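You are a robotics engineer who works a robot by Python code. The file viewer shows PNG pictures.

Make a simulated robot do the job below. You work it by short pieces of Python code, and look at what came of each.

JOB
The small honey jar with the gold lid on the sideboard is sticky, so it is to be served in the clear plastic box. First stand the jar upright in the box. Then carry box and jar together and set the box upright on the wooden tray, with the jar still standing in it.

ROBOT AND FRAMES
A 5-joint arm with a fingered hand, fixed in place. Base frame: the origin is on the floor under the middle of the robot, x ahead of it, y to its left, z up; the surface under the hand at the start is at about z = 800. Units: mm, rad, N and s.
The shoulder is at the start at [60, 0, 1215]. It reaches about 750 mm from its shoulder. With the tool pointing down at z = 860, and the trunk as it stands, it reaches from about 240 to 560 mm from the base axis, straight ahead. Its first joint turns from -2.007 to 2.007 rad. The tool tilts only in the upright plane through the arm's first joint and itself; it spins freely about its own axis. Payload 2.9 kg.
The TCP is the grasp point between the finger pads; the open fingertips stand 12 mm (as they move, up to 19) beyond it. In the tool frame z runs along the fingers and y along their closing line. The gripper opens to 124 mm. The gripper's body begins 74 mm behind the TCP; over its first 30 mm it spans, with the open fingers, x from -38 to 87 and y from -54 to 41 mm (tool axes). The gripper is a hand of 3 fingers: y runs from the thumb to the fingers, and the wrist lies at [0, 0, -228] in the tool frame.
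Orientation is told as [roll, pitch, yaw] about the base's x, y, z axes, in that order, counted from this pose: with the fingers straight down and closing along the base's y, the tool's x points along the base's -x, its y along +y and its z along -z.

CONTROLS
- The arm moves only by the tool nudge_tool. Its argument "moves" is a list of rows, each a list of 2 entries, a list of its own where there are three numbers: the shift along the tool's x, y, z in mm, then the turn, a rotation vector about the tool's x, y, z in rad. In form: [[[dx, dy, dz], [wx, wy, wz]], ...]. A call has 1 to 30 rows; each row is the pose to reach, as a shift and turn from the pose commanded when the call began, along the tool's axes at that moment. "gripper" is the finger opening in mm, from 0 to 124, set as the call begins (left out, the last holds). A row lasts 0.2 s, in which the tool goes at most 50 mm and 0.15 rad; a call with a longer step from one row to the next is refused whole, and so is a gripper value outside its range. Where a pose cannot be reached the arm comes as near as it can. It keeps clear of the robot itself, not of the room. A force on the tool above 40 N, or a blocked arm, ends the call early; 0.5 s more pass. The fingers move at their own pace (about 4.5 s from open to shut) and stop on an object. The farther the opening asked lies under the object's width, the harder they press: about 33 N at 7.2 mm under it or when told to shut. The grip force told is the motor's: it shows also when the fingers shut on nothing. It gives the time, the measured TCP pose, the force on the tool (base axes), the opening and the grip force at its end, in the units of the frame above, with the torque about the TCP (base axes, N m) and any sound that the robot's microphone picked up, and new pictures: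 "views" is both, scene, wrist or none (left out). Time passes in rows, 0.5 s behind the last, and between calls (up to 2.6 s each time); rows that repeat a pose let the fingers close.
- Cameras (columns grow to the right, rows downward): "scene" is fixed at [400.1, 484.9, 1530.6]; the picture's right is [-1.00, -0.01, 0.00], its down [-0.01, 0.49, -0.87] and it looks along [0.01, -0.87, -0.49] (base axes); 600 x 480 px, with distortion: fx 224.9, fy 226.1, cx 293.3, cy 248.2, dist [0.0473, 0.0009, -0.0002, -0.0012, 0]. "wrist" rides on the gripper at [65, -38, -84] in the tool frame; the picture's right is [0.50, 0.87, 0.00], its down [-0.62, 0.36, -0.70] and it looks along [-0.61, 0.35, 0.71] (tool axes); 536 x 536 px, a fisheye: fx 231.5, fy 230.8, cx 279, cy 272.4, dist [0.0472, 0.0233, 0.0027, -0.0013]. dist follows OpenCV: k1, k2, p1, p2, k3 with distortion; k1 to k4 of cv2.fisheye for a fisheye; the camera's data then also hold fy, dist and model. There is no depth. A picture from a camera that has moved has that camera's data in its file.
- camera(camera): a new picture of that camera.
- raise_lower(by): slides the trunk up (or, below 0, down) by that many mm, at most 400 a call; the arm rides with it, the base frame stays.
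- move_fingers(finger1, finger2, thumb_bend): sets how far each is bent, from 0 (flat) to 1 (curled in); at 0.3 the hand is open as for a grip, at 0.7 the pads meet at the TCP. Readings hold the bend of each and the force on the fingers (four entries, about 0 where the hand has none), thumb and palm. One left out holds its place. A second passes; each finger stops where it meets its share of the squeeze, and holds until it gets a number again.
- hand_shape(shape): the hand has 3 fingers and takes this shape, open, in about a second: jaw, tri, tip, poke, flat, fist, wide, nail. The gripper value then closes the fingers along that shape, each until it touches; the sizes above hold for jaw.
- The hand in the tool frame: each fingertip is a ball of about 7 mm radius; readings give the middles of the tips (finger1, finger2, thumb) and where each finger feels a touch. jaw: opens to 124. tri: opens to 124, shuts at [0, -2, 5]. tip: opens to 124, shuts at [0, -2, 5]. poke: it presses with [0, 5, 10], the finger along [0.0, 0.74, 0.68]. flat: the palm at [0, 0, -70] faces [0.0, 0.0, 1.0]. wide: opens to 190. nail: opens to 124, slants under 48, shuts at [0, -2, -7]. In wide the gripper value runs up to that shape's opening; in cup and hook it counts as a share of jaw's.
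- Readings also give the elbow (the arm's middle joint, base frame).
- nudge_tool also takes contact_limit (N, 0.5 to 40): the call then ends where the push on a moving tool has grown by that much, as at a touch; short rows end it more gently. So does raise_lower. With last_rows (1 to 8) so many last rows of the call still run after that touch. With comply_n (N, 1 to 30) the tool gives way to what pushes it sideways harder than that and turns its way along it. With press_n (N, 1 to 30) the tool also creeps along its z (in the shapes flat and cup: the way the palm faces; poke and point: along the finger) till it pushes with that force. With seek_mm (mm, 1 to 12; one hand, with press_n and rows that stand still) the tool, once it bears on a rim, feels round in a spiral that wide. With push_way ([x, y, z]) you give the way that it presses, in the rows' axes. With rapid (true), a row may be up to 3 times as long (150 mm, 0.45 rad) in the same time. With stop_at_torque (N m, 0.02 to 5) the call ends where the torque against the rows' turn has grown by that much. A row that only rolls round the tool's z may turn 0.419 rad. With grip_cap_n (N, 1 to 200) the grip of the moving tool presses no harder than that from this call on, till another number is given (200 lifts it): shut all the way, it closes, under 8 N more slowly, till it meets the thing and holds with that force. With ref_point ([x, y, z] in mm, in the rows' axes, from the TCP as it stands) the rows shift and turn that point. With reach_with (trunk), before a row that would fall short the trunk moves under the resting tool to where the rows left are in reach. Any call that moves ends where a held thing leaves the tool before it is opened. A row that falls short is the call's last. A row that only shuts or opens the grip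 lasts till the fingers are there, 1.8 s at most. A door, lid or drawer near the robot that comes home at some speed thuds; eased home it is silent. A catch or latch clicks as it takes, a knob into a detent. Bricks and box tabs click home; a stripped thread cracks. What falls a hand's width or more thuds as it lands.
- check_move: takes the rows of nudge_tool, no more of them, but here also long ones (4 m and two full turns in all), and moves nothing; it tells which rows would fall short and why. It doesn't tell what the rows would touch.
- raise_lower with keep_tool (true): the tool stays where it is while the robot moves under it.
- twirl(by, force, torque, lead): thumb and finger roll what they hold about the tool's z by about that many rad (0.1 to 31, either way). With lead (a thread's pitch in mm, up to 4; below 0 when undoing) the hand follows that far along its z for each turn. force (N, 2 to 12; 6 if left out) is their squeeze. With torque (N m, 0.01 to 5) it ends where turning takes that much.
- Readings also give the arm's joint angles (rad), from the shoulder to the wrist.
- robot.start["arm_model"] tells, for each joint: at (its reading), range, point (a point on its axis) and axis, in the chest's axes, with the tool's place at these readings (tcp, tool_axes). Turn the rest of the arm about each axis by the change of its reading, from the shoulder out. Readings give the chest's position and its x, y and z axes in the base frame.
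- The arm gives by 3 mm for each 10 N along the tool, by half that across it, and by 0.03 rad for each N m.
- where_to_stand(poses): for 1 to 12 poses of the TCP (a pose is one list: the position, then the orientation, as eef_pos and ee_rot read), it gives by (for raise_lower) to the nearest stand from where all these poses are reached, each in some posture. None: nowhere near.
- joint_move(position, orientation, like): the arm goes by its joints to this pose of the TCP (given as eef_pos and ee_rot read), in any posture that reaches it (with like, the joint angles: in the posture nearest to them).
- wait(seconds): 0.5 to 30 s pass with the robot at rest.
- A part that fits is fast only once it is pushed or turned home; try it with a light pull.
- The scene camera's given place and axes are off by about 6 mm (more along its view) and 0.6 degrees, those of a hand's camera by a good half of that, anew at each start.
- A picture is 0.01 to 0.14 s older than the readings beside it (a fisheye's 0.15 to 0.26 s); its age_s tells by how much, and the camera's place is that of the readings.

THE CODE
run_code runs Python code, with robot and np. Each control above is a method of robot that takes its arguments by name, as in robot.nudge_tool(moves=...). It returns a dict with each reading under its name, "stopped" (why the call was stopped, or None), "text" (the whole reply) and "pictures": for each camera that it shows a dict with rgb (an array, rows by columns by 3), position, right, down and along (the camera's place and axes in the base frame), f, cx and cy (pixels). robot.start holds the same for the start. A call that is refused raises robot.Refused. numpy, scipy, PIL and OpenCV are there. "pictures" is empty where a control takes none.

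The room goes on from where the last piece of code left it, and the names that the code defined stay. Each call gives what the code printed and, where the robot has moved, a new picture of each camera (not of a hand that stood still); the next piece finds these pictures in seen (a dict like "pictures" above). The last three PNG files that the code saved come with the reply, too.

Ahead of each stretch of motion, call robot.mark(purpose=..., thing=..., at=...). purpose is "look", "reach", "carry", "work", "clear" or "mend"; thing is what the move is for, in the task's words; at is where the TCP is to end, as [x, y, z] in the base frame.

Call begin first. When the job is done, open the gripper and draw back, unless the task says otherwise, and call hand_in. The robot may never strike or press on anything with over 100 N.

Request:
begin()

```text
The code runs in /workdir/runs/start0.
time: 0.0
eef_pos: [327.1, -200.5, 1118.5]
ee_rot: [-0.001, 0.0, -0.002]
wrist_force: [0.9, -0.4, -0.2]
ft_torque: [-0.02, -0.04, -0.02]
grip_width: 123.7
gripper_force: 0.0
shape: jaw
bend: [0.3, 0.3, 0.3]
finger forces: [0.0, 0.1, 0.1, 0.0, 0.0, 0.1]
fingertips: [[59.0, 34.5, 5.2], [-59.4, 34.0, 5.2], [-0.5, -68.6, 5.1]]
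joint angles: [0.644, 0.396, 0.0, 1.902, 0.0, 0.843, -2.215]
elbow: [175.7, -88.1, 1472.5]
trunk travel left (down, up): [-756.0, 234.0]
chest position: [0.2, 0.4, 1214.3]
chest axes: [[1.0, 0.0, -0.0002], [0.0, 1.0, -0.0003], [0.0002, 0.0003, 1.0]]
at 0 s; pictures: scene, wrist
```

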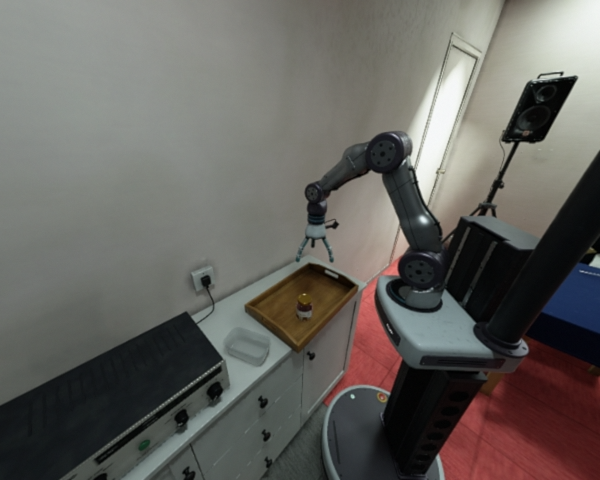

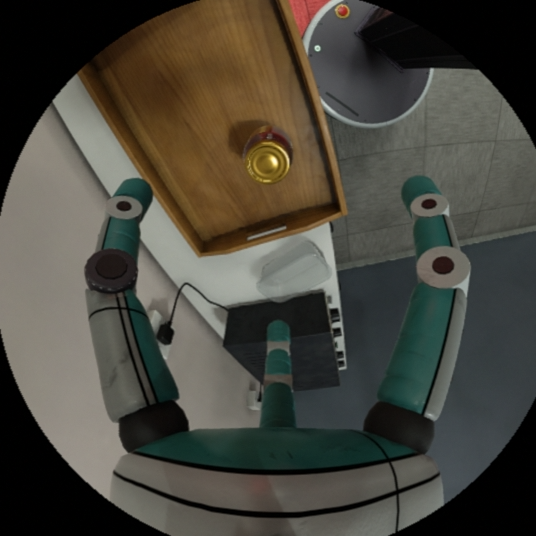

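```python
import cv2, json
from PIL import Image
from scipy.spatial.transform import Rotation as Rot
s=robot.start
print(s.keys())
print(s['arm_model'])
for k,p in s['pictures'].items():
    print(k,{a:(b if a!='rgb' else b.shape) for a,b in p.items()})
def crop(p,x0,y0,x1,y1,sc,name):
    im=p['rgb'][y0:y1,x0:x1]
    im=cv2.resize(im,None,fx=sc,fy=sc,interpolation=cv2.INTER_CUBIC)
    Image.fromarray(im).save(name)
S0=s['pictures']['scene'];W0=s['pictures']['wrist']
crop(S0,200,240,380,390,6,'s.png')
crop(W0,180,100,360,330,5,'w.png')
```

```text
dict_keys(['stopped', 'text', 'time', 'eef_pos', 'ee_rot', 'wrist_force', 'ft_torque', 'grip_width', 'gripper_force', 'shape', 'bend', 'finger forces', 'fingertips', 'joint angles', 'elbow', 'trunk travel left (down, up)', 'chest position', 'chest axes', 'pictures', 'arm_model'])
{'at': [0.64368, 0.39567, 0.0, 1.90311, 0.0, 0.84282, -2.21447], 'range': [[-1.95477, 1.95477], [-0.31416, 2.70526], [0.0, 0.0], [0.03491, 2.56563], [0.0, 0.0], [-2.00713, 2.00713], [-3.00197, 3.00197]], 'point': [[59.8, -0.3, -99.9], [59.8, -0.4, 0.1], [86.9, -20.8, 81.4], [174.7, -86.7, 258.5], [235.4, -132.2, 234.9], [327.3, -201.1, 132.6], [327.3, -201.1, 62.6]], 'axis': [[0.0002, 0.0003, -1.0], [0.6001, 0.7999, 0.0003], [0.0, 0.0, 0.0], [0.6001, 0.7999, 0.0003], [0.0, 0.0, 0.0], [0.6001, 0.7999, 0.0003], [0.0002, 0.0003, -1.0]], 'slides': [False, False, False, False, False, False, False], 'tcp': [327.3, -201.1, -95.6], 'tool_axes': [[-1.0, 0.0, -0.0002], [0.0, 1.0, 0.0003], [0.0002, 0.0003, -1.0]]}
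scene {'position': array([ 400.1,  484.9, 1530.6]), 'right': array([-0.9999, -0.0134,  0.    ]), 'down': array([-0.0065,  0.4861, -0.8739]), 'along': array([ 0.0117, -0.8738, -0.4862]), 'f': 224.9, 'cx': 293.3, 'cy': 248.2, 'fy': 226.1, 'dist': array([ 0.0473,  0.0009, -0.0002, -0.0012,  0.    ]), 'model': 'radial', 'age_s': 0.026, 'rgb': (480, 600, 3)}
wrist {'position': array([ 261.9, -239.2, 1203.6]), 'right': array([-4.993e-01,  8.664e-01,  5.000e-04]), 'down': array([0.6179, 0.3556, 0.7013]), 'along': array([ 0.6074,  0.3504, -0.7129]), 'f': 231.5, 'cx': 279.0, 'cy': 272.4, 'fy': 230.8, 'dist': array([ 0.0472,  0.0233,  0.0027, -0.0013]), 'model': 'fisheye', 'age_s': 0.169, 'rgb': (536, 536, 3)}
at 0 s; pictures: s.png, w.png
```

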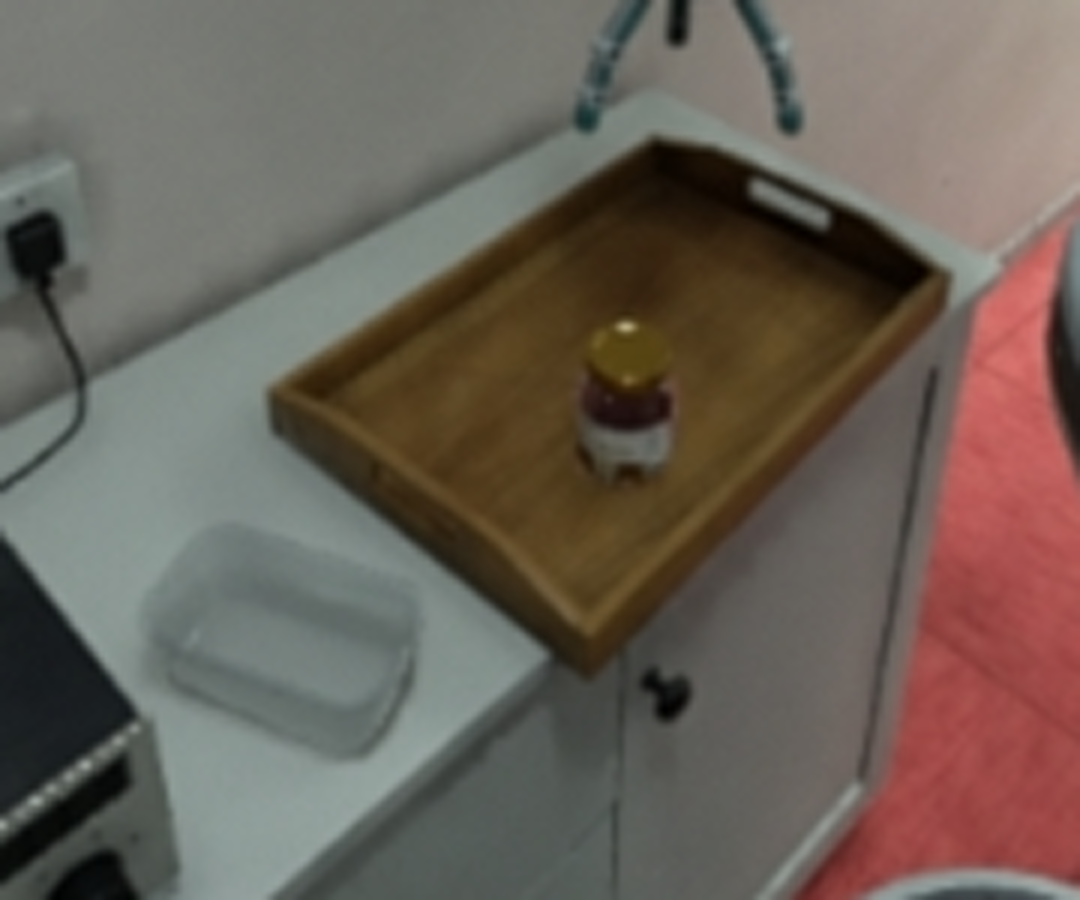

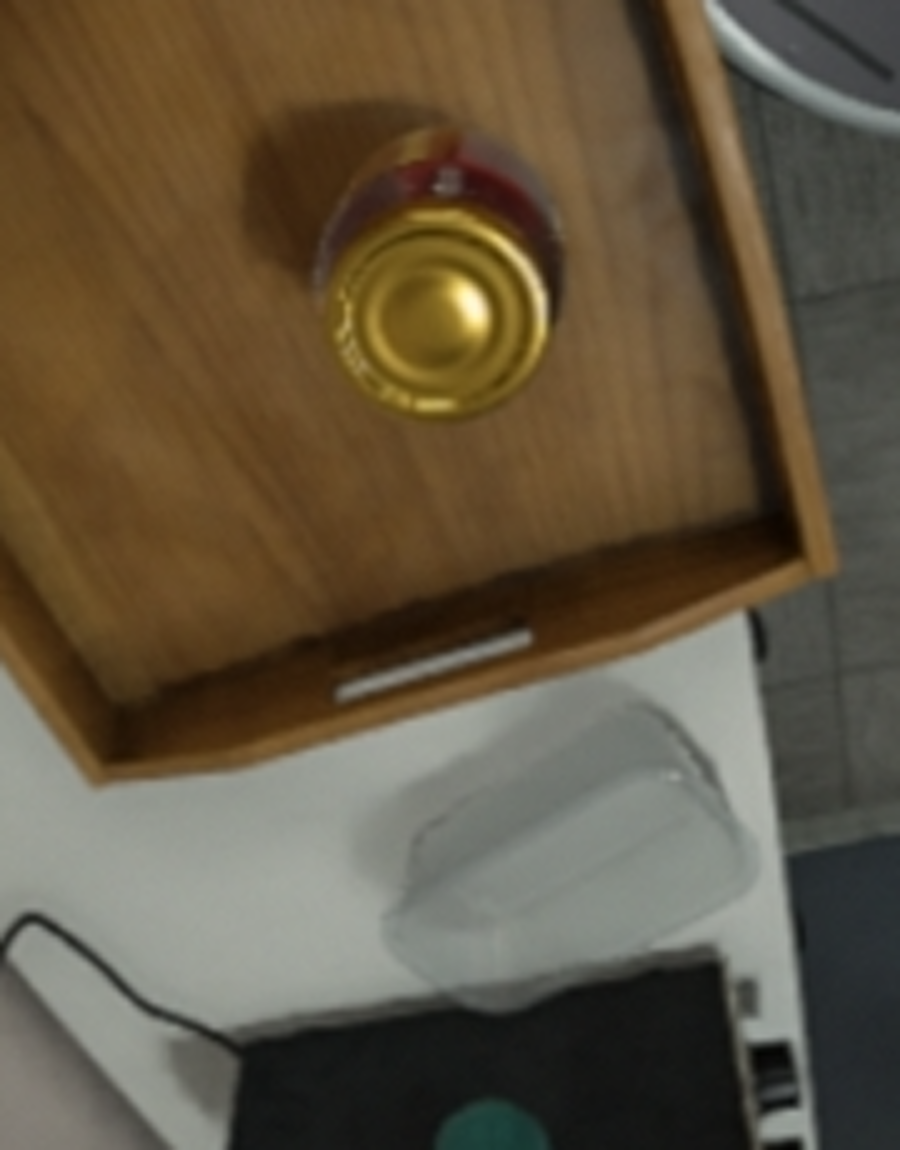

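```python
def Kof(p): return np.array([[p['f'],0,p['cx']],[0,p['fy'],p['cy']],[0,0,1.]])
def Rof(p): return np.array([p['right'],p['down'],p['along']]).T
def ray(p,uv):
    uv=np.array(uv,float).reshape(-1,1,2)
    if p['model']=='fisheye': n=cv2.fisheye.undistortPoints(uv,Kof(p),np.array(p['dist']))
    else: n=cv2.undistortPoints(uv,Kof(p),np.array(p['dist']))
    n=np.c_[n.reshape(-1,2),np.ones(len(uv))]
    d=n@Rof(p).T
    d/=np.linalg.norm(d,axis=1)[:,None]
    return d if len(d)>1 else d[0]
def proj(p,X):
    X=np.array(X,float).reshape(-1,3)
    c=(X-p['position'])@Rof(p)
    if p['model']=='fisheye':
        r=np.hypot(c[:,0],c[:,1])+1e-9; th=np.arctan2(r,c[:,2]);k=p['dist']
        td=th*(1+k[0]*th**2+k[1]*th**4+k[2]*th**6+k[3]*th**8)
        return np.c_[p['cx']+p['f']*td*c[:,0]/r,p['cy']+p['fy']*td*c[:,1]/r]
    return cv2.projectPoints(c,np.zeros(3),np.zeros(3),Kof(p),np.array(p['dist']))[0].reshape(-1,2)
def onz(p,uv,z):
    d=ray(p,uv);o=p['position']
    return o+d*((z-o[2])/d[...,2])[...,None]
def tri(*obs):
    A=np.zeros((3,3));b=np.zeros(3)
    for p,uv in obs:
        d=ray(p,uv);M=np.eye(3)-np.outer(d,d);A+=M;b+=M@p['position']
    X=np.linalg.solve(A,b)
    return X.round(1),[ (proj(p,X)[0]-uv).round(1) for p,uv in obs]
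def avg(cam,n=8):
    ps=[robot.camera(camera=cam)['pictures'][cam] for i in range(n)]
    p=dict(ps[-1]);p['rgb']=np.mean([q['rgb'].astype(float) for q in ps],0).round().astype(np.uint8)
    return p
S0=avg('scene',6);W0=avg('wrist',6)
print(W0['position'])
sp=lambda x,y:(200+(x+.5)/6-.5,240+(y+.5)/6-.5)
wp=lambda x,y:(180+(x+.5)/5-.5,100+(y+.5)/5-.5)
print('lid',tri((S0,sp(628,350)),(W0,wp(437,318))))
print('tray c front',tri((S0,sp(590,638)),(W0,wp(836,573))))
print('tray c back',tri((S0,sp(270,390)),(W0,wp(97,785))))
print('tray c far back',tri((S0,sp(655,138)),(W0,(78,73))))
print('plug',tri((S0,sp(38,245)),(W0,(165,333))))
crop(S0,0,200,400,480,3,'s.png')
crop(W0,0,0,536,536,2,'w.png')
```

```text
[ 261.9 -239.2 1203.6]
lid (array([ 357.6, -208. ,  914.7]), [array([1.9, 0.8]), array([-4.6,  4.7])])
tray c front (array([383.7, -36.4, 853. ]), [array([2.1, 0.8]), array([-3.2,  2.8])])
tray c back (array([ 613. , -234.6,  850.6]), [array([0.9, 1.1]), array([-2.,  2.])])
tray c far back (array([ 335.2, -477.6,  913.2]), [array([-0.1, -0.1]), array([ 0.5, -0.4])])
plug (array([ 761.9, -248.4,  966.2]), [array([0.5, 1.1]), array([-1.5,  1.6])])
at 0 s; pictures: s.png, w.png
```

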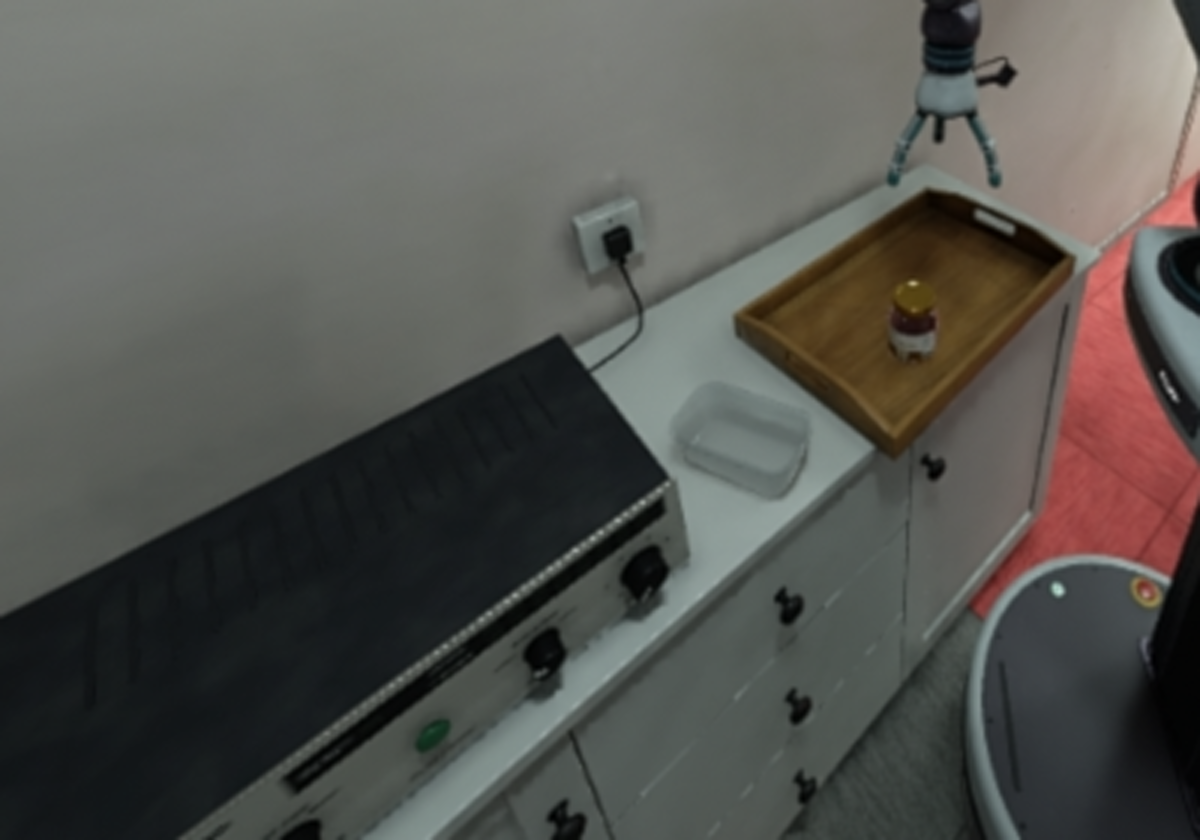

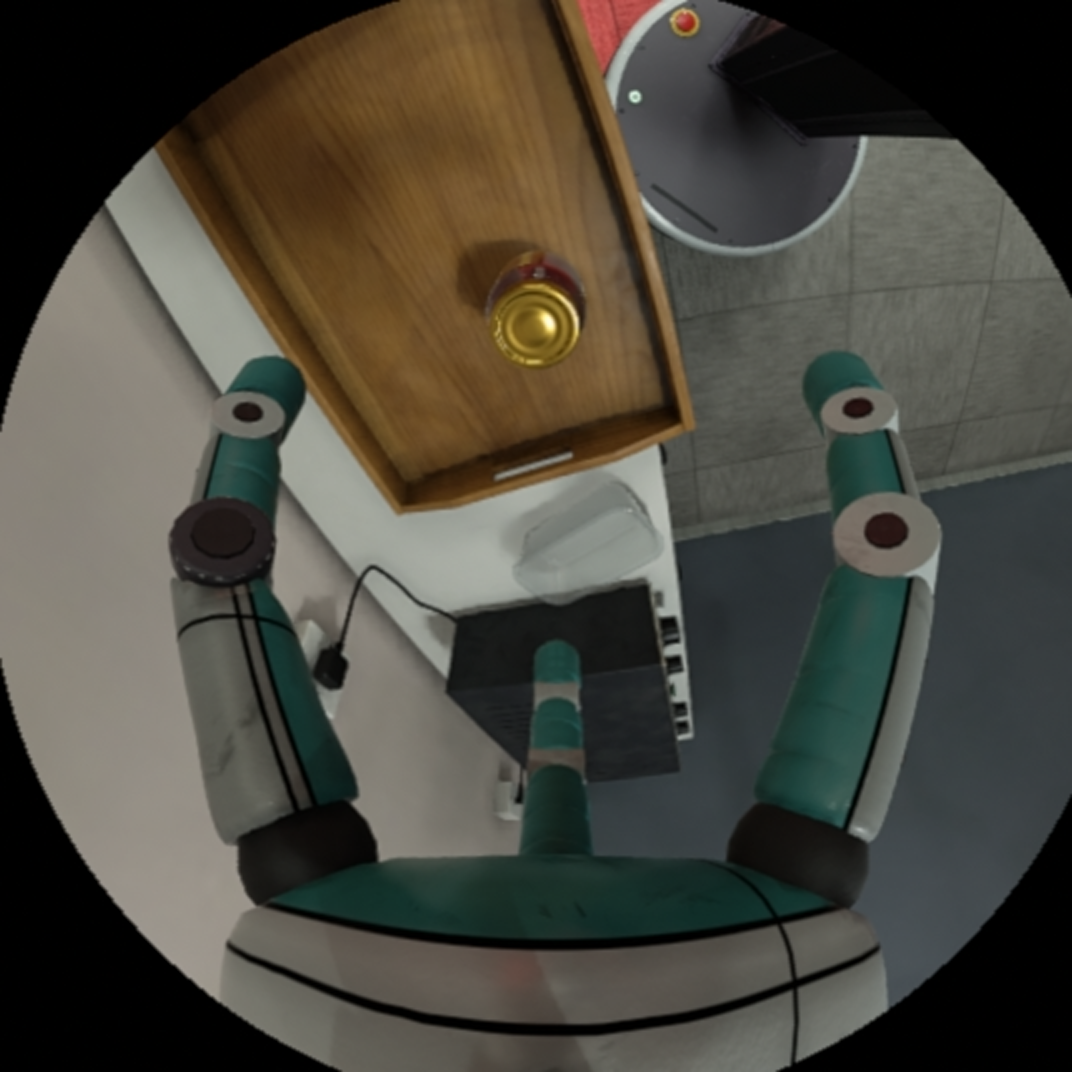

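```python
R0=np.diag([-1.,1,-1])
def Rtool(rpy): return Rot.from_euler('xyz',rpy).as_matrix()@R0
def tips(r): return np.array(r['eef_pos'])+np.array(r['fingertips'])@Rtool(r['ee_rot']).T
T=tips(s);print(T)
print(proj(S0,T),proj(W0,T))
def show(p,box,sc,name,pts=None,lines=None,gain=None):
    x0,y0,x1,y1=box
    im=p['rgb'][y0:y1,x0:x1].astype(float)
    if gain: im=(im-gain[0])*255/(gain[1]-gain[0])
    im=np.clip(cv2.resize(im,None,fx=sc,fy=sc,interpolation=cv2.INTER_CUBIC),0,255).astype(np.uint8).copy()
    f=lambda X:((proj(p,X)-[x0,y0]+.5)*sc-.5)
    if pts is not None:
        for u in f(pts): cv2.circle(im,tuple(int(v) for v in u.round()),3,(255,0,0),-1)
    for L in (lines or []):
        cv2.polylines(im,[f(L).round().astype(np.int32)],False,(255,0,0),1,cv2.LINE_AA)
    Image.fromarray(im).save(name)
am=s['arm_model'];J=np.array(am['point'])+s['chest position']
show(S0,(280,120,460,300),6,'s.png',np.r_[T,J,[s['eef_pos']]])
show(W0,(80,150,480,380),3,'w.png',T)
```

```text
[[ 268.16910752 -165.88728632 1113.26550261]
 [ 386.56787072 -166.62408491 1113.26600261]
 [ 327.46278896 -269.10592849 1113.46860254]]
[[334.41977426 262.66912831]
 [299.78429338 262.28513832]
 [314.91743615 247.8005164 ]] [[410.24596221 199.95732684]
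 [279.80920169 326.58594499]
 [150.45511512 199.61617572]]
at 0 s; pictures: s.png, w.png
```

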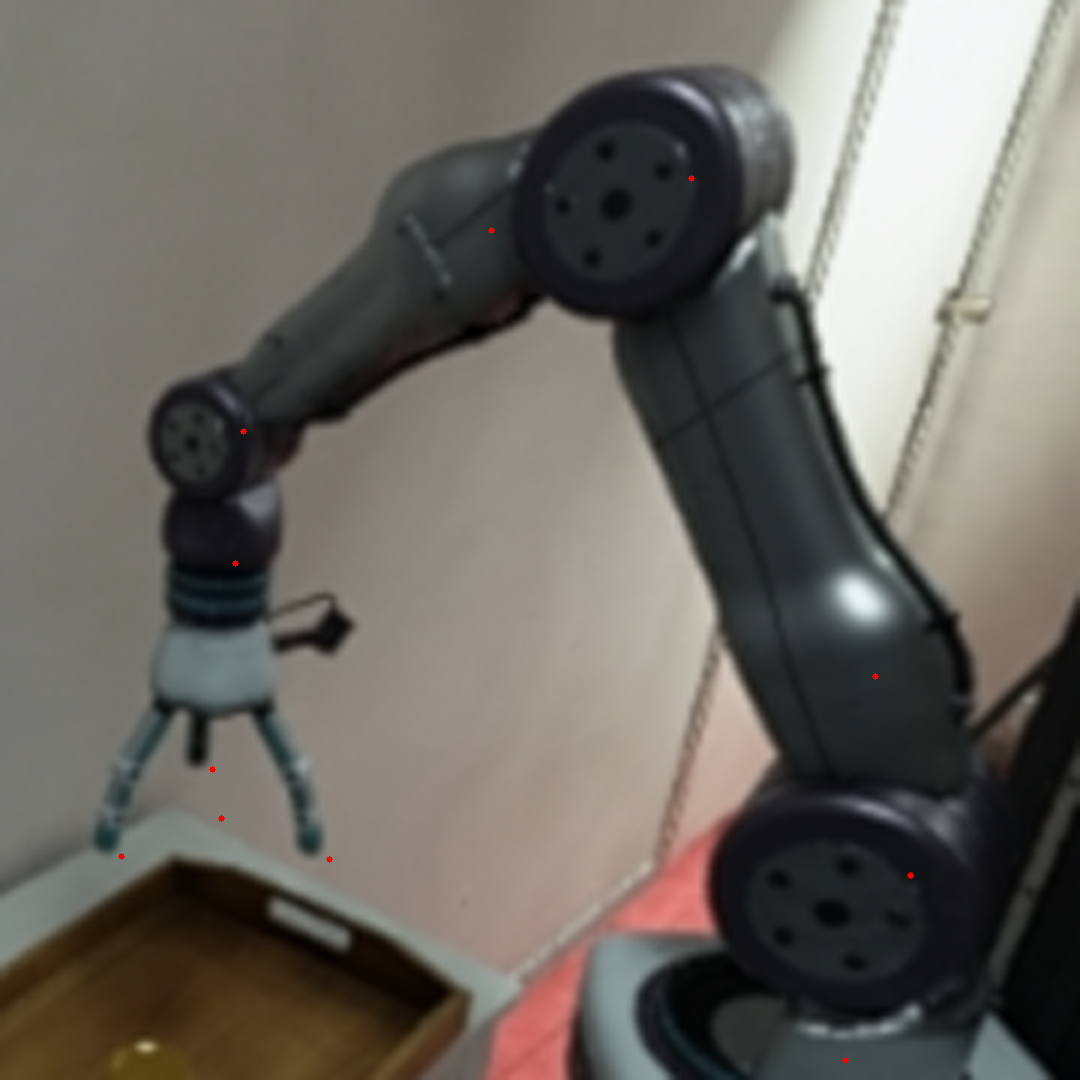

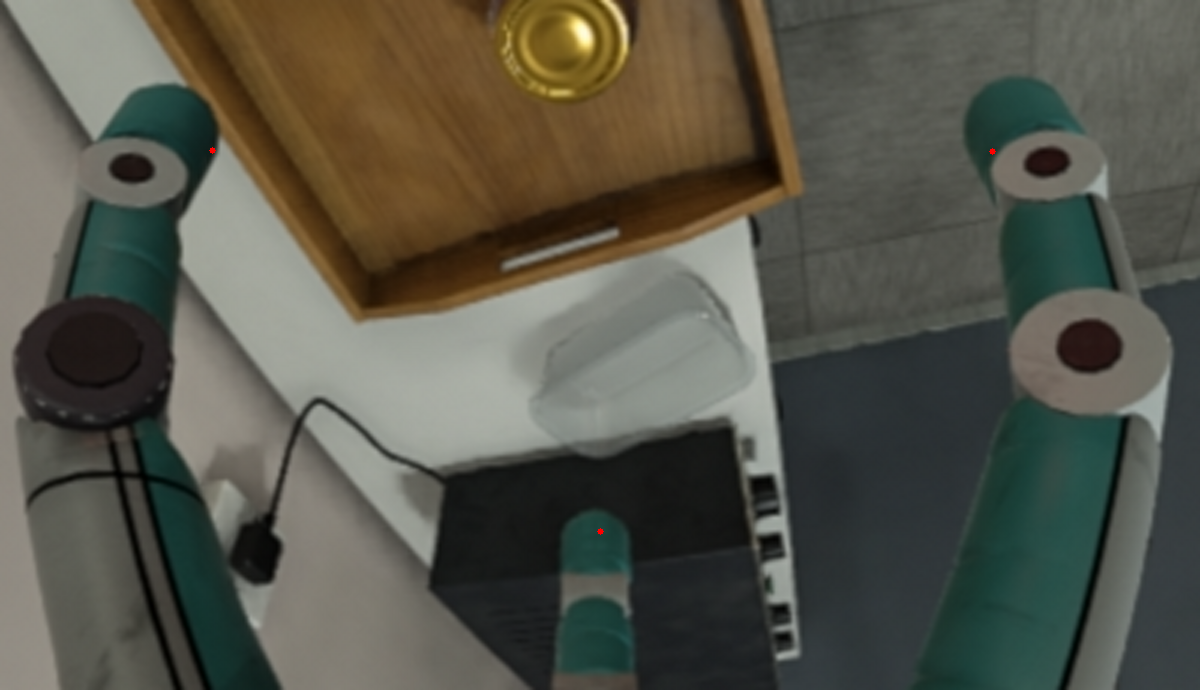

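```python
def grid(p,box,sc,name,gain=None,step=10):
    x0,y0,x1,y1=box
    im=p['rgb'][y0:y1,x0:x1].astype(float)
    if gain: im=(im-gain[0])*255/(gain[1]-gain[0])
    im=np.clip(cv2.resize(im,None,fx=sc,fy=sc,interpolation=cv2.INTER_CUBIC),0,255).astype(np.uint8).copy()
    for x in range((x0//step+1)*step,x1,step):
        X=int((x-x0+.5)*sc);cv2.putText(im,str(x),(X-12,12),0,.4,(255,255,0),1)
        for y in range((y0//step+1)*step,y1,step):
            Y=int((y-y0+.5)*sc);cv2.circle(im,(X,Y),1,(0,255,255),-1)
    for y in range((y0//step+1)*step,y1,step):
        cv2.putText(im,str(y),(0,int((y-y0+.5)*sc)+4),0,.4,(255,255,0),1)
    Image.fromarray(im).save(name)
grid(S0,(230,230,370,370),8,'s.png',gain=(0,170))
grid(S0,(170,290,290,400),9,'s2.png',gain=(0,170))
grid(W0,(190,190,360,400),6,'w.png',gain=(0,210))
```

```text
at 0 s; pictures: s.png, s2.png, w.png
```

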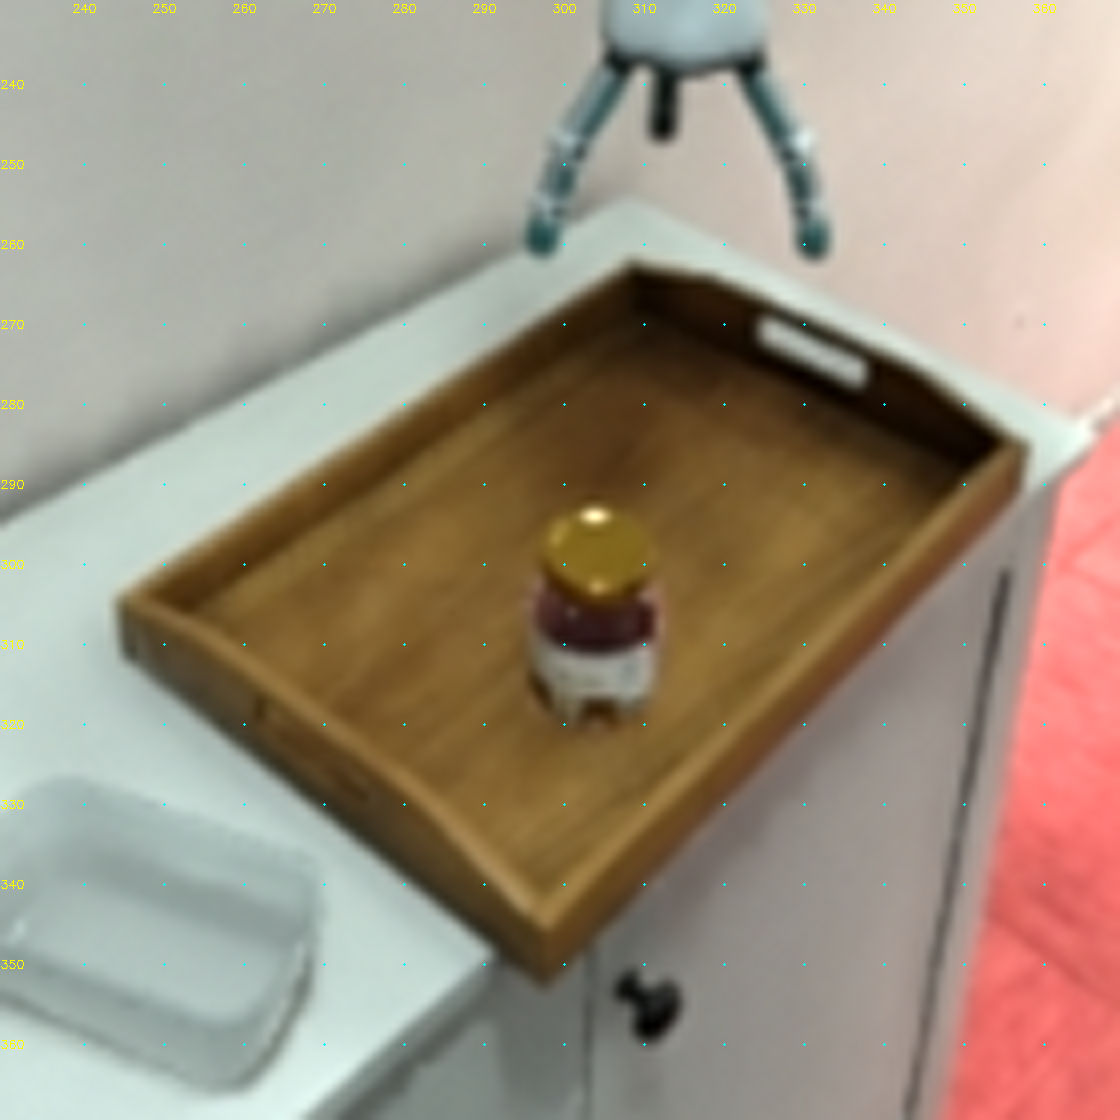

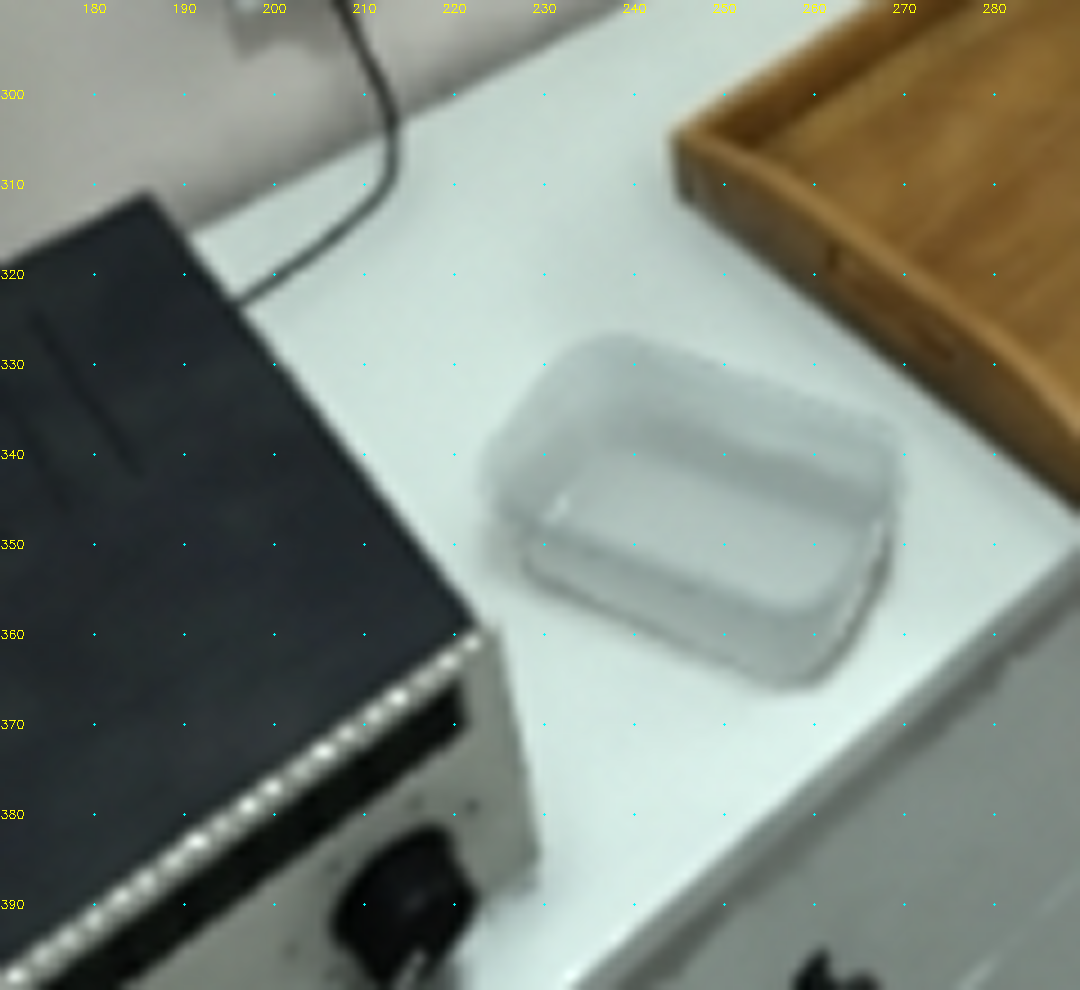

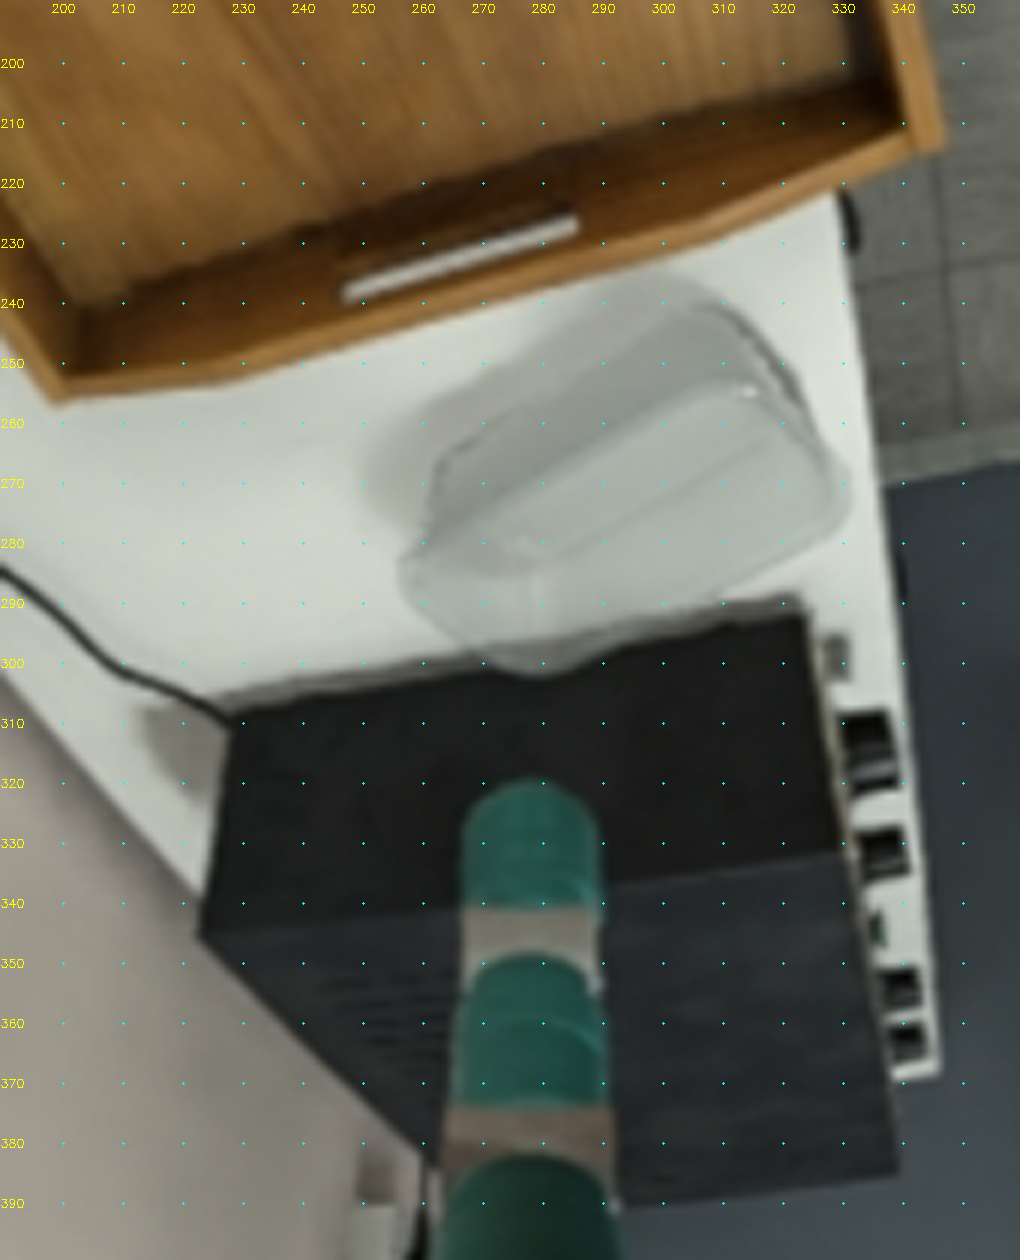

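```python
from scipy.optimize import least_squares
def corr(p,c):
    q=dict(p);R=Rof(p)
    q['position']=p['position']+R@c[:3]
    R2=R@Rot.from_rotvec(c[3:]).as_matrix()
    q['right'],q['down'],q['along']=R2.T
    return q
LM={'lid':((304.4,297.9),(267.0,163.4)),'tf':((297.7,346.0),(347.3,214)),'tb':((244,304.5),(198.5,257)),
'ab':((185.8,310.7),(222.3,345.3)),'af':((222.8,359.0),(330,331.3)),'afb':((229.3,385),(324.5,291.5)),
'plug':((205.8,280.6),(165.2,333.2)),'red':((381.7,397.3),(341.8,10.5)),'led':((352.3,396.2),(317.2,48)),'gb':((144,444.5),(335.5,344))}
tS=np.array([(331.1,259.6),(297.2,259.2),(312.3,245.2)]);tW=np.array([(416.7,190.7),(278.0,330.0),(137.3,193.3)])
names=list(LM)
def res(x):
    a=corr(S0,x[:6]);b=corr(W0,x[6:12]);P=x[12:].reshape(-1,3)
    r=[x[:3]/[5,5,8],x[3:6]/.008,x[6:9]/3,x[9:12]/.005]
    r+=[(proj(a,P)-[LM[n][0] for n in names]).ravel()/.5,(proj(b,P)-[LM[n][1] for n in names]).ravel()/.6]
    r+=[(proj(a,T)-tS).ravel()/.5,(proj(b,T)-tW).ravel()/2.]
    r+=[[(P[1,2]-P[2,2])/1,(P[3,2]-P[4,2])/1]]
    return np.concatenate(r)
x0=np.r_[np.zeros(12),np.concatenate([tri((S0,LM[n][0]),(W0,LM[n][1]))[0] for n in names])]
o=least_squares(res,x0,x_scale='jac');x=o.x
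np.set_printoptions(precision=3,suppress=True,linewidth=150)
print(x[:12],o.cost);print(o.fun.round(1))
for n,P in zip(names,x[12:].reshape(-1,3)):print(n,P.round(1))
cS,cW=x[:6],x[6:12]
Sc=corr(S0,cS);Wc=corr(W0,cW)
zt=x[12:].reshape(-1,3)[1,2]
print('tray',onz(Sc,[(297.7,346),(244,304.5),(308.5,262),(358,285)],zt))
print('tray bottom',onz(Sc,[(297.7,353),(245,311.5)],800))
```

```text
[ 3.737  5.718 -6.615 -0.005  0.007 -0.004  1.538  0.598  8.171 -0.002  0.     0.003] 8.50012801117891
[ 0.7  1.1 -0.8 -0.6  0.9 -0.5  0.5  0.2  2.7 -0.3  0.   0.7 -0.1 -0.   0.1 -0.1 -0.5 -0.3  0.  -0.1  0.5  0.5 -0.4 -0.2 -0.2 -0.4  0.5 -0.2 -0.
  0.   0.1  0.   0.  -0.   0.   0.1  0.2 -0.3  0.1  0.1 -0.5  0.4  0.3 -0.3  0.2 -0.2 -0.2  0.3  0.  -0.  -0.1  0.1  0.5  0.5 -0.3  0.3 -0.1  0.1
 -0.1  0.7 -0.1 -0.9  0.2  0.  -0.1 -0.1]
lid [ 354.  -200.9  909.9]
tf [380.9 -28.7 846.6]
tb [ 609.6 -228.3  846.7]
ab [ 779.2 -101.1  936.5]
af [595.   84.3 936.6]
afb [591.6  86.6 819.4]
plug [ 754.3 -241.4  961.7]
red [ -76.4 -190.5  248.1]
led [  80.4 -188.8  251.9]
gb [738.9 240.8 863.9]
tray [[ 381.063  -28.446  846.638]
 [ 608.352 -227.307  846.638]
 [ 316.657 -563.771  846.638]
 [  89.359 -366.979  846.638]]
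tray bottom [[ 380.242  -35.592  800.   ]
 [ 609.779 -233.792  800.   ]]
at 0 s; pictures: none, as the robot has not moved
```

```python
def rrect(cx,cy,a,L,W,r,z,n=12):
    pts=[]
    for k,(sx,sy) in enumerate([(1,1),(-1,1),(-1,-1),(1,-1)]):
        for t in np.linspace(k*np.pi/2,(k+1)*np.pi/2,n):
            pts.append([sx*(L/2-r)+r*np.cos(t),sy*(W/2-r)+r*np.sin(t)])
    pts.append(pts[0]);pts=np.array(pts)
    d=np.r_[0,np.cumsum(np.linalg.norm(np.diff(pts,axis=0),axis=1))];u=np.linspace(0,d[-1],200)
    pts=np.c_[np.interp(u,d,pts[:,0]),np.interp(u,d,pts[:,1])]
    c,s_=np.cos(a),np.sin(a)
    return np.c_[pts@np.array([[c,s_],[-s_,c]])+[cx,cy],np.full(len(pts),z)]
def sdr(P,cx,cy,a,L,W,r):
    c,s_=np.cos(a),np.sin(a)
    q=np.abs((P[:,:2]-[cx,cy])@np.array([[c,-s_],[s_,c]]))-[L/2-r,W/2-r]
    return np.linalg.norm(np.maximum(q,0),axis=1)+np.minimum(q.max(1),0)-r
def circ(cx,cy,r,z):
    t=np.linspace(0,2*np.pi,60);return np.c_[cx+r*np.cos(t),cy+r*np.sin(t),np.full(60,z)]
f9=lambda P:(np.array(P)+.5)/9-.5+[170,290]
f6=lambda P:(np.array(P)+.5)/6-.5+[190,190]
rimS=f9([(615,332),(700,357),(800,394),(880,424),(905,470),(560,355),(510,410),(478,470),(500,515),(600,555),(700,595),(790,622)])
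botS=f9([(530,572),(600,612),(700,658),(780,688),(830,675),(870,615)])
rimW=f6([(398,575),(420,618),(470,655),(535,676),(600,658),(700,608),(800,555),(848,505),(835,455),(450,527),(600,438),(720,382)])
botW=f6([(440,465),(500,420),(700,302),(750,330),(795,390)])
def rb(x):
    cx,cy,a,L,W,r,z,L2,W2,r2=x
    return np.r_[sdr(onz(Sc,rimS,z),cx,cy,a,L,W,r),sdr(onz(Wc,rimW,z),cx,cy,a,L,W,r),sdr(onz(Sc,botS,802),cx,cy,a,L2,W2,r2),sdr(onz(Wc,botW,802),cx,cy,a,L2,W2,r2),(r2-20)/5]
o=least_squares(rb,[560,-20,-.5,160,110,25,855,140,90,20]);B=o.x;print(B,o.fun.round(1))
def boxlines(B,z0=802): return [rrect(*B[:7]),rrect(*B[:3],*B[7:],z0)]
jl=[circ(354,-201,27,909),circ(354,-201,33,875),circ(354,-201,33,815)]
show(Sc,(210,280,330,380),9,'s.png',lines=boxlines(B)+jl,gain=(0,170))
show(Wc,(220,110,350,320),6,'w.png',lines=boxlines(B)+jl,gain=(0,210))
```

```text
[558.401 -32.069  -0.379 161.776  90.332  29.766 863.652 136.108  61.391  13.344] [ 0.8 -0.1 -0.6 -0.4 -1.  -1.  -0.5 -1.2 -0.3 -0.4 -0.4  1.3  0.5  0.8  0.5  0.8  1.1  0.7 -0.8 -1.4  0.7 -0.7  0.3  1.3 -0.4 -0.9  0.8 -0.2 -1.1
  1.2  0.5 -0.2  0.  -0.8  0.9 -1.3]
at 0 s; pictures: s.png, w.png
```

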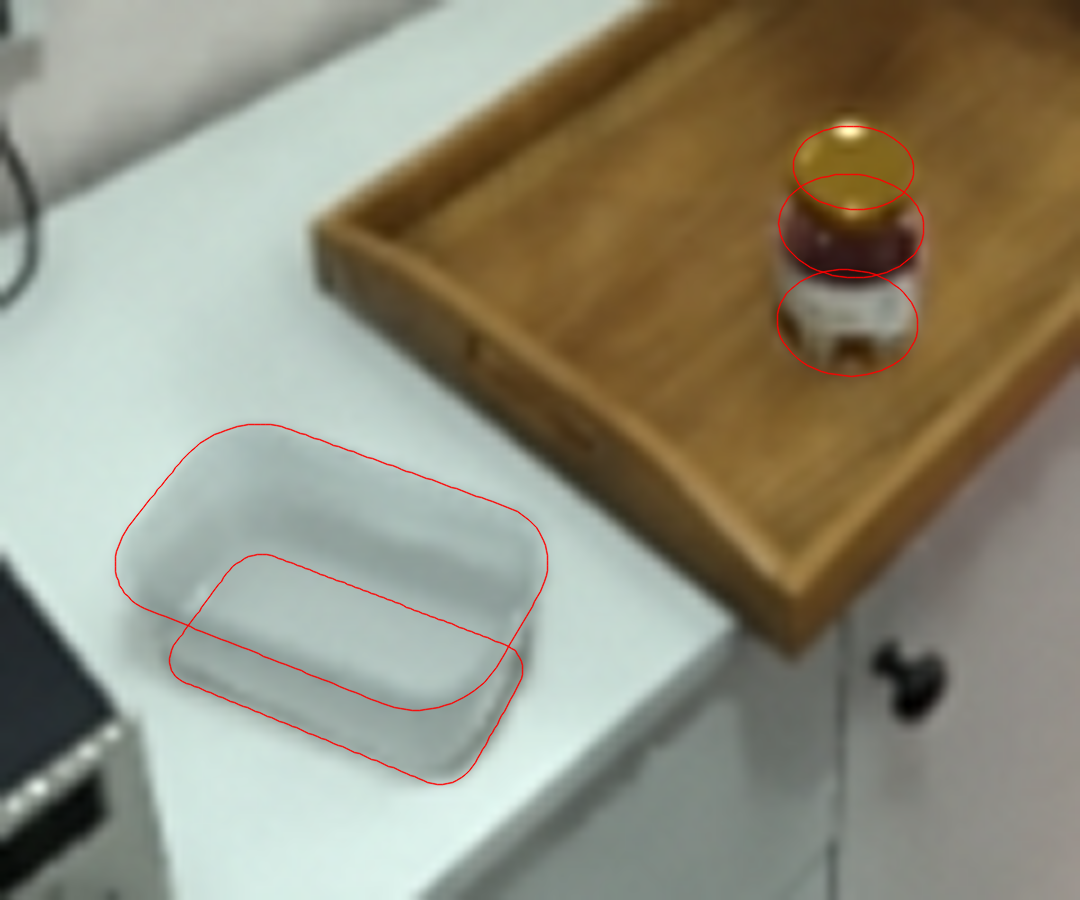

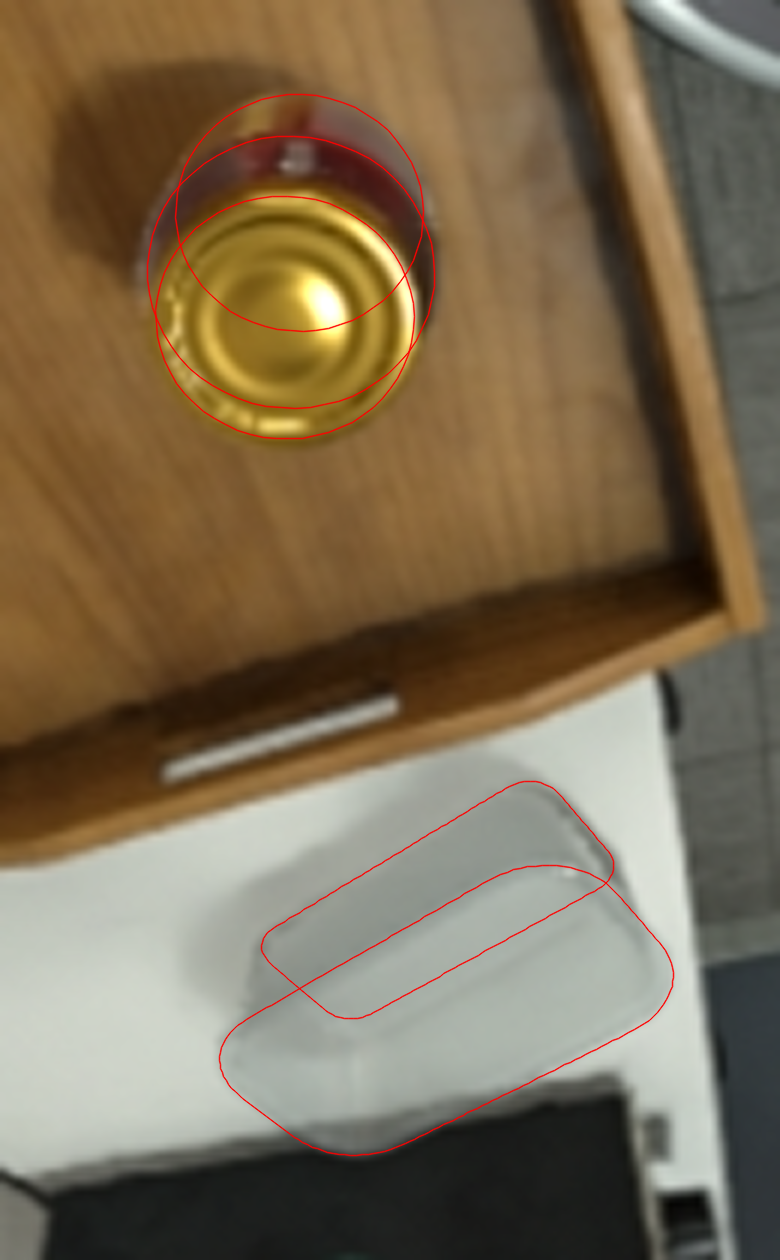

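```python
yaw=-0.379
poses=[[354,-201,912,0,0,yaw],[354,-201,1000,0,0,yaw],[558,-32,1000,0,0,yaw],[558,-32,905,0,0,yaw],[566,-17,850,0,0,yaw],[566,-17,950,0,0,yaw],[360,-285,860,0,0,-.72]]
print(robot.where_to_stand(poses=poses)['text'])
def toolpt(p,uv,r,xoff):
    R=Rtool(r['ee_rot']);o=(p['position']-r['eef_pos'])@R;d=ray(p,uv)@R
    return o+d*(xoff-o[0])/d[0]
for uv,xo in [((111,268),10),((124,206),8),((137.3,193.3),0),((153,425),0)]: print(toolpt(Wc,uv,s,xo))
print('sideboard edge')
for z in (800,805,810):
    a=onz(Sc,[(291,348.5),(267.5,369),(233,399)],z);b=onz(Wc,[(329,222),(336.5,270),(346,368)],z)
    d=a[2]-a[0];d/=np.linalg.norm(d);n=np.array([-d[1],d[0],0]);print(z,d,a@n,b@n)
```

```text
by: None
[ 10.    -53.965 -43.396]
[  8.    -64.208 -16.424]
[  0.    -68.501   4.342]
[  0.    -32.256 -74.219]
sideboard edge
800 [0.709 0.706 0.   ] [-323.423 -323.017 -323.423] [-319.65  -318.006 -317.028]
805 [0.709 0.706 0.   ] [-320.724 -320.321 -320.724] [-320.086 -318.463 -317.497]
810 [0.709 0.706 0.   ] [-318.024 -317.625 -318.024] [-320.522 -318.92  -317.967]
at 0 s; pictures: scene, wrist
```

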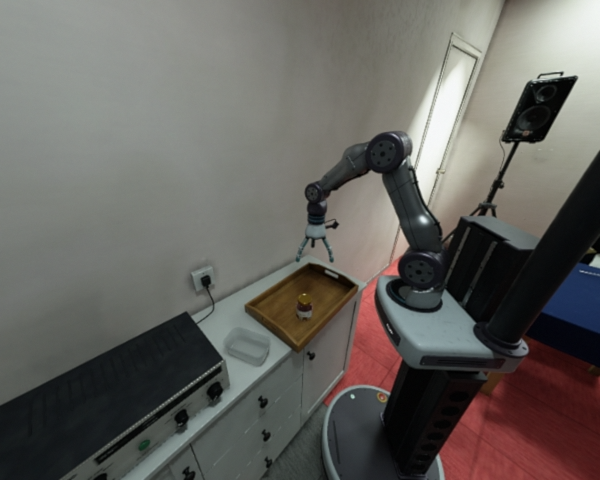

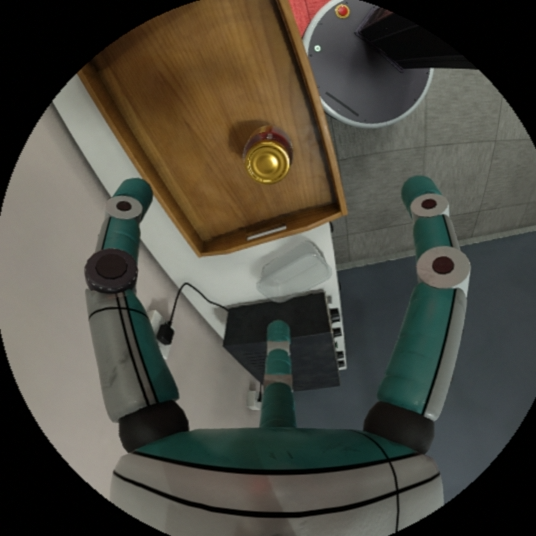

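```python
for p in poses: print(p,robot.where_to_stand(poses=[p])['text'])
cmdP=np.array(s['eef_pos'],float);cmdR=Rtool([0,0,0])
def row(P,R): return [((np.array(P)-cmdP)@cmdR).tolist(),Rot.from_matrix(cmdR.T@R).as_rotvec().tolist()]
print(robot.check_move(moves=[row(p[:3],Rtool(p[3:])) for p in poses])['text'])
for xx in (550,555,560,565,570,575,580):
    print(xx,[robot.where_to_stand(poses=[[xx,-20,z,0,0,yaw]])['text'] for z in (850,900,980)])
```

```text
[354, -201, 912, 0, 0, -0.379] by: 0.0
[354, -201, 1000, 0, 0, -0.379] by: 0.0
[558, -32, 1000, 0, 0, -0.379] by: None
[558, -32, 905, 0, 0, -0.379] by: None
[566, -17, 850, 0, 0, -0.379] by: None
[566, -17, 950, 0, 0, -0.379] by: None
[360, -285, 860, 0, 0, -0.72] by: -100.0
every row is in reach
fingertips at the last pose, as now bent (base frame): [[339.0, -221.0, 856.0], [427.0, -299.0, 856.0], [315.0, -337.0, 856.0]]
550 ['by: -100.0', 'by: -100.0', 'by: 0.0']
555 ['by: -100.0', 'by: -100.0', 'by: 0.0']
560 ['by: None', 'by: None', 'by: None']
565 ['by: None', 'by: None', 'by: None']
570 ['by: None', 'by: None', 'by: None']
575 ['by: None', 'by: None', 'by: None']
580 ['by: None', 'by: None', 'by: None']
at 0 s; pictures: scene, wrist
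```

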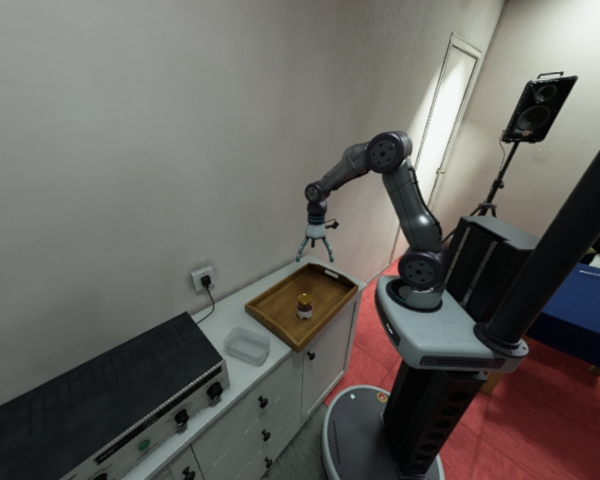

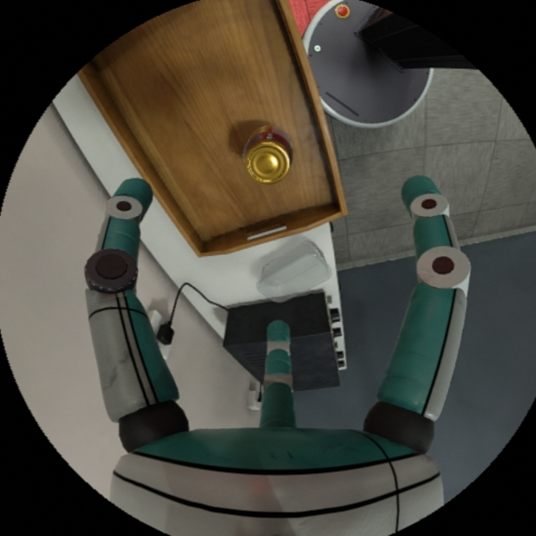

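```python
robot.mark(purpose='reach',thing='small honey jar with the gold lid',at=[354,-201,912])
r=robot.raise_lower(by=-100);print(r['text'])
r1=r;S1=avg('scene',4);W1=avg('wrist',4)
W1c=corr(W1,cW)
show(W1c,(170,60,400,400),4,'w.png',lines=boxlines(B)+jl,gain=(0,210))
grid(W1,(170,60,400,400),4,'w2.png',gain=(0,210))
```

```text
time: 1.8
eef_pos: [326.5, -200.6, 1020.1]
ee_rot: [-0.001, 0.0, -0.002]
wrist_force: [-0.4, -0.4, 0.0]
ft_torque: [-0.01, 0.02, 0.03]
grip_width: 123.7
gripper_force: 0.0
shape: jaw
bend: [0.3, 0.3, 0.3]
finger forces: [0.0, 0.1, 0.0, 0.0, 0.0, 0.0]
fingertips: [[59.0, 34.5, 5.2], [-59.4, 34.0, 5.2], [-0.5, -68.6, 5.1]]
joint angles: [0.644, 0.394, 0.0, 1.902, 0.0, 0.845, -2.215]
elbow: [176.1, -86.1, 1371.6]
trunk travel left (down, up): [-656.0, 334.0]
chest position: [-0.9, 0.6, 1114.9]
chest axes: [[1.0, 0.0, -0.0001], [0.0, 1.0, -0.0003], [0.0001, 0.0003, 1.0]]
at 2 s; pictures: scene, wrist, w.png, w2.png
```

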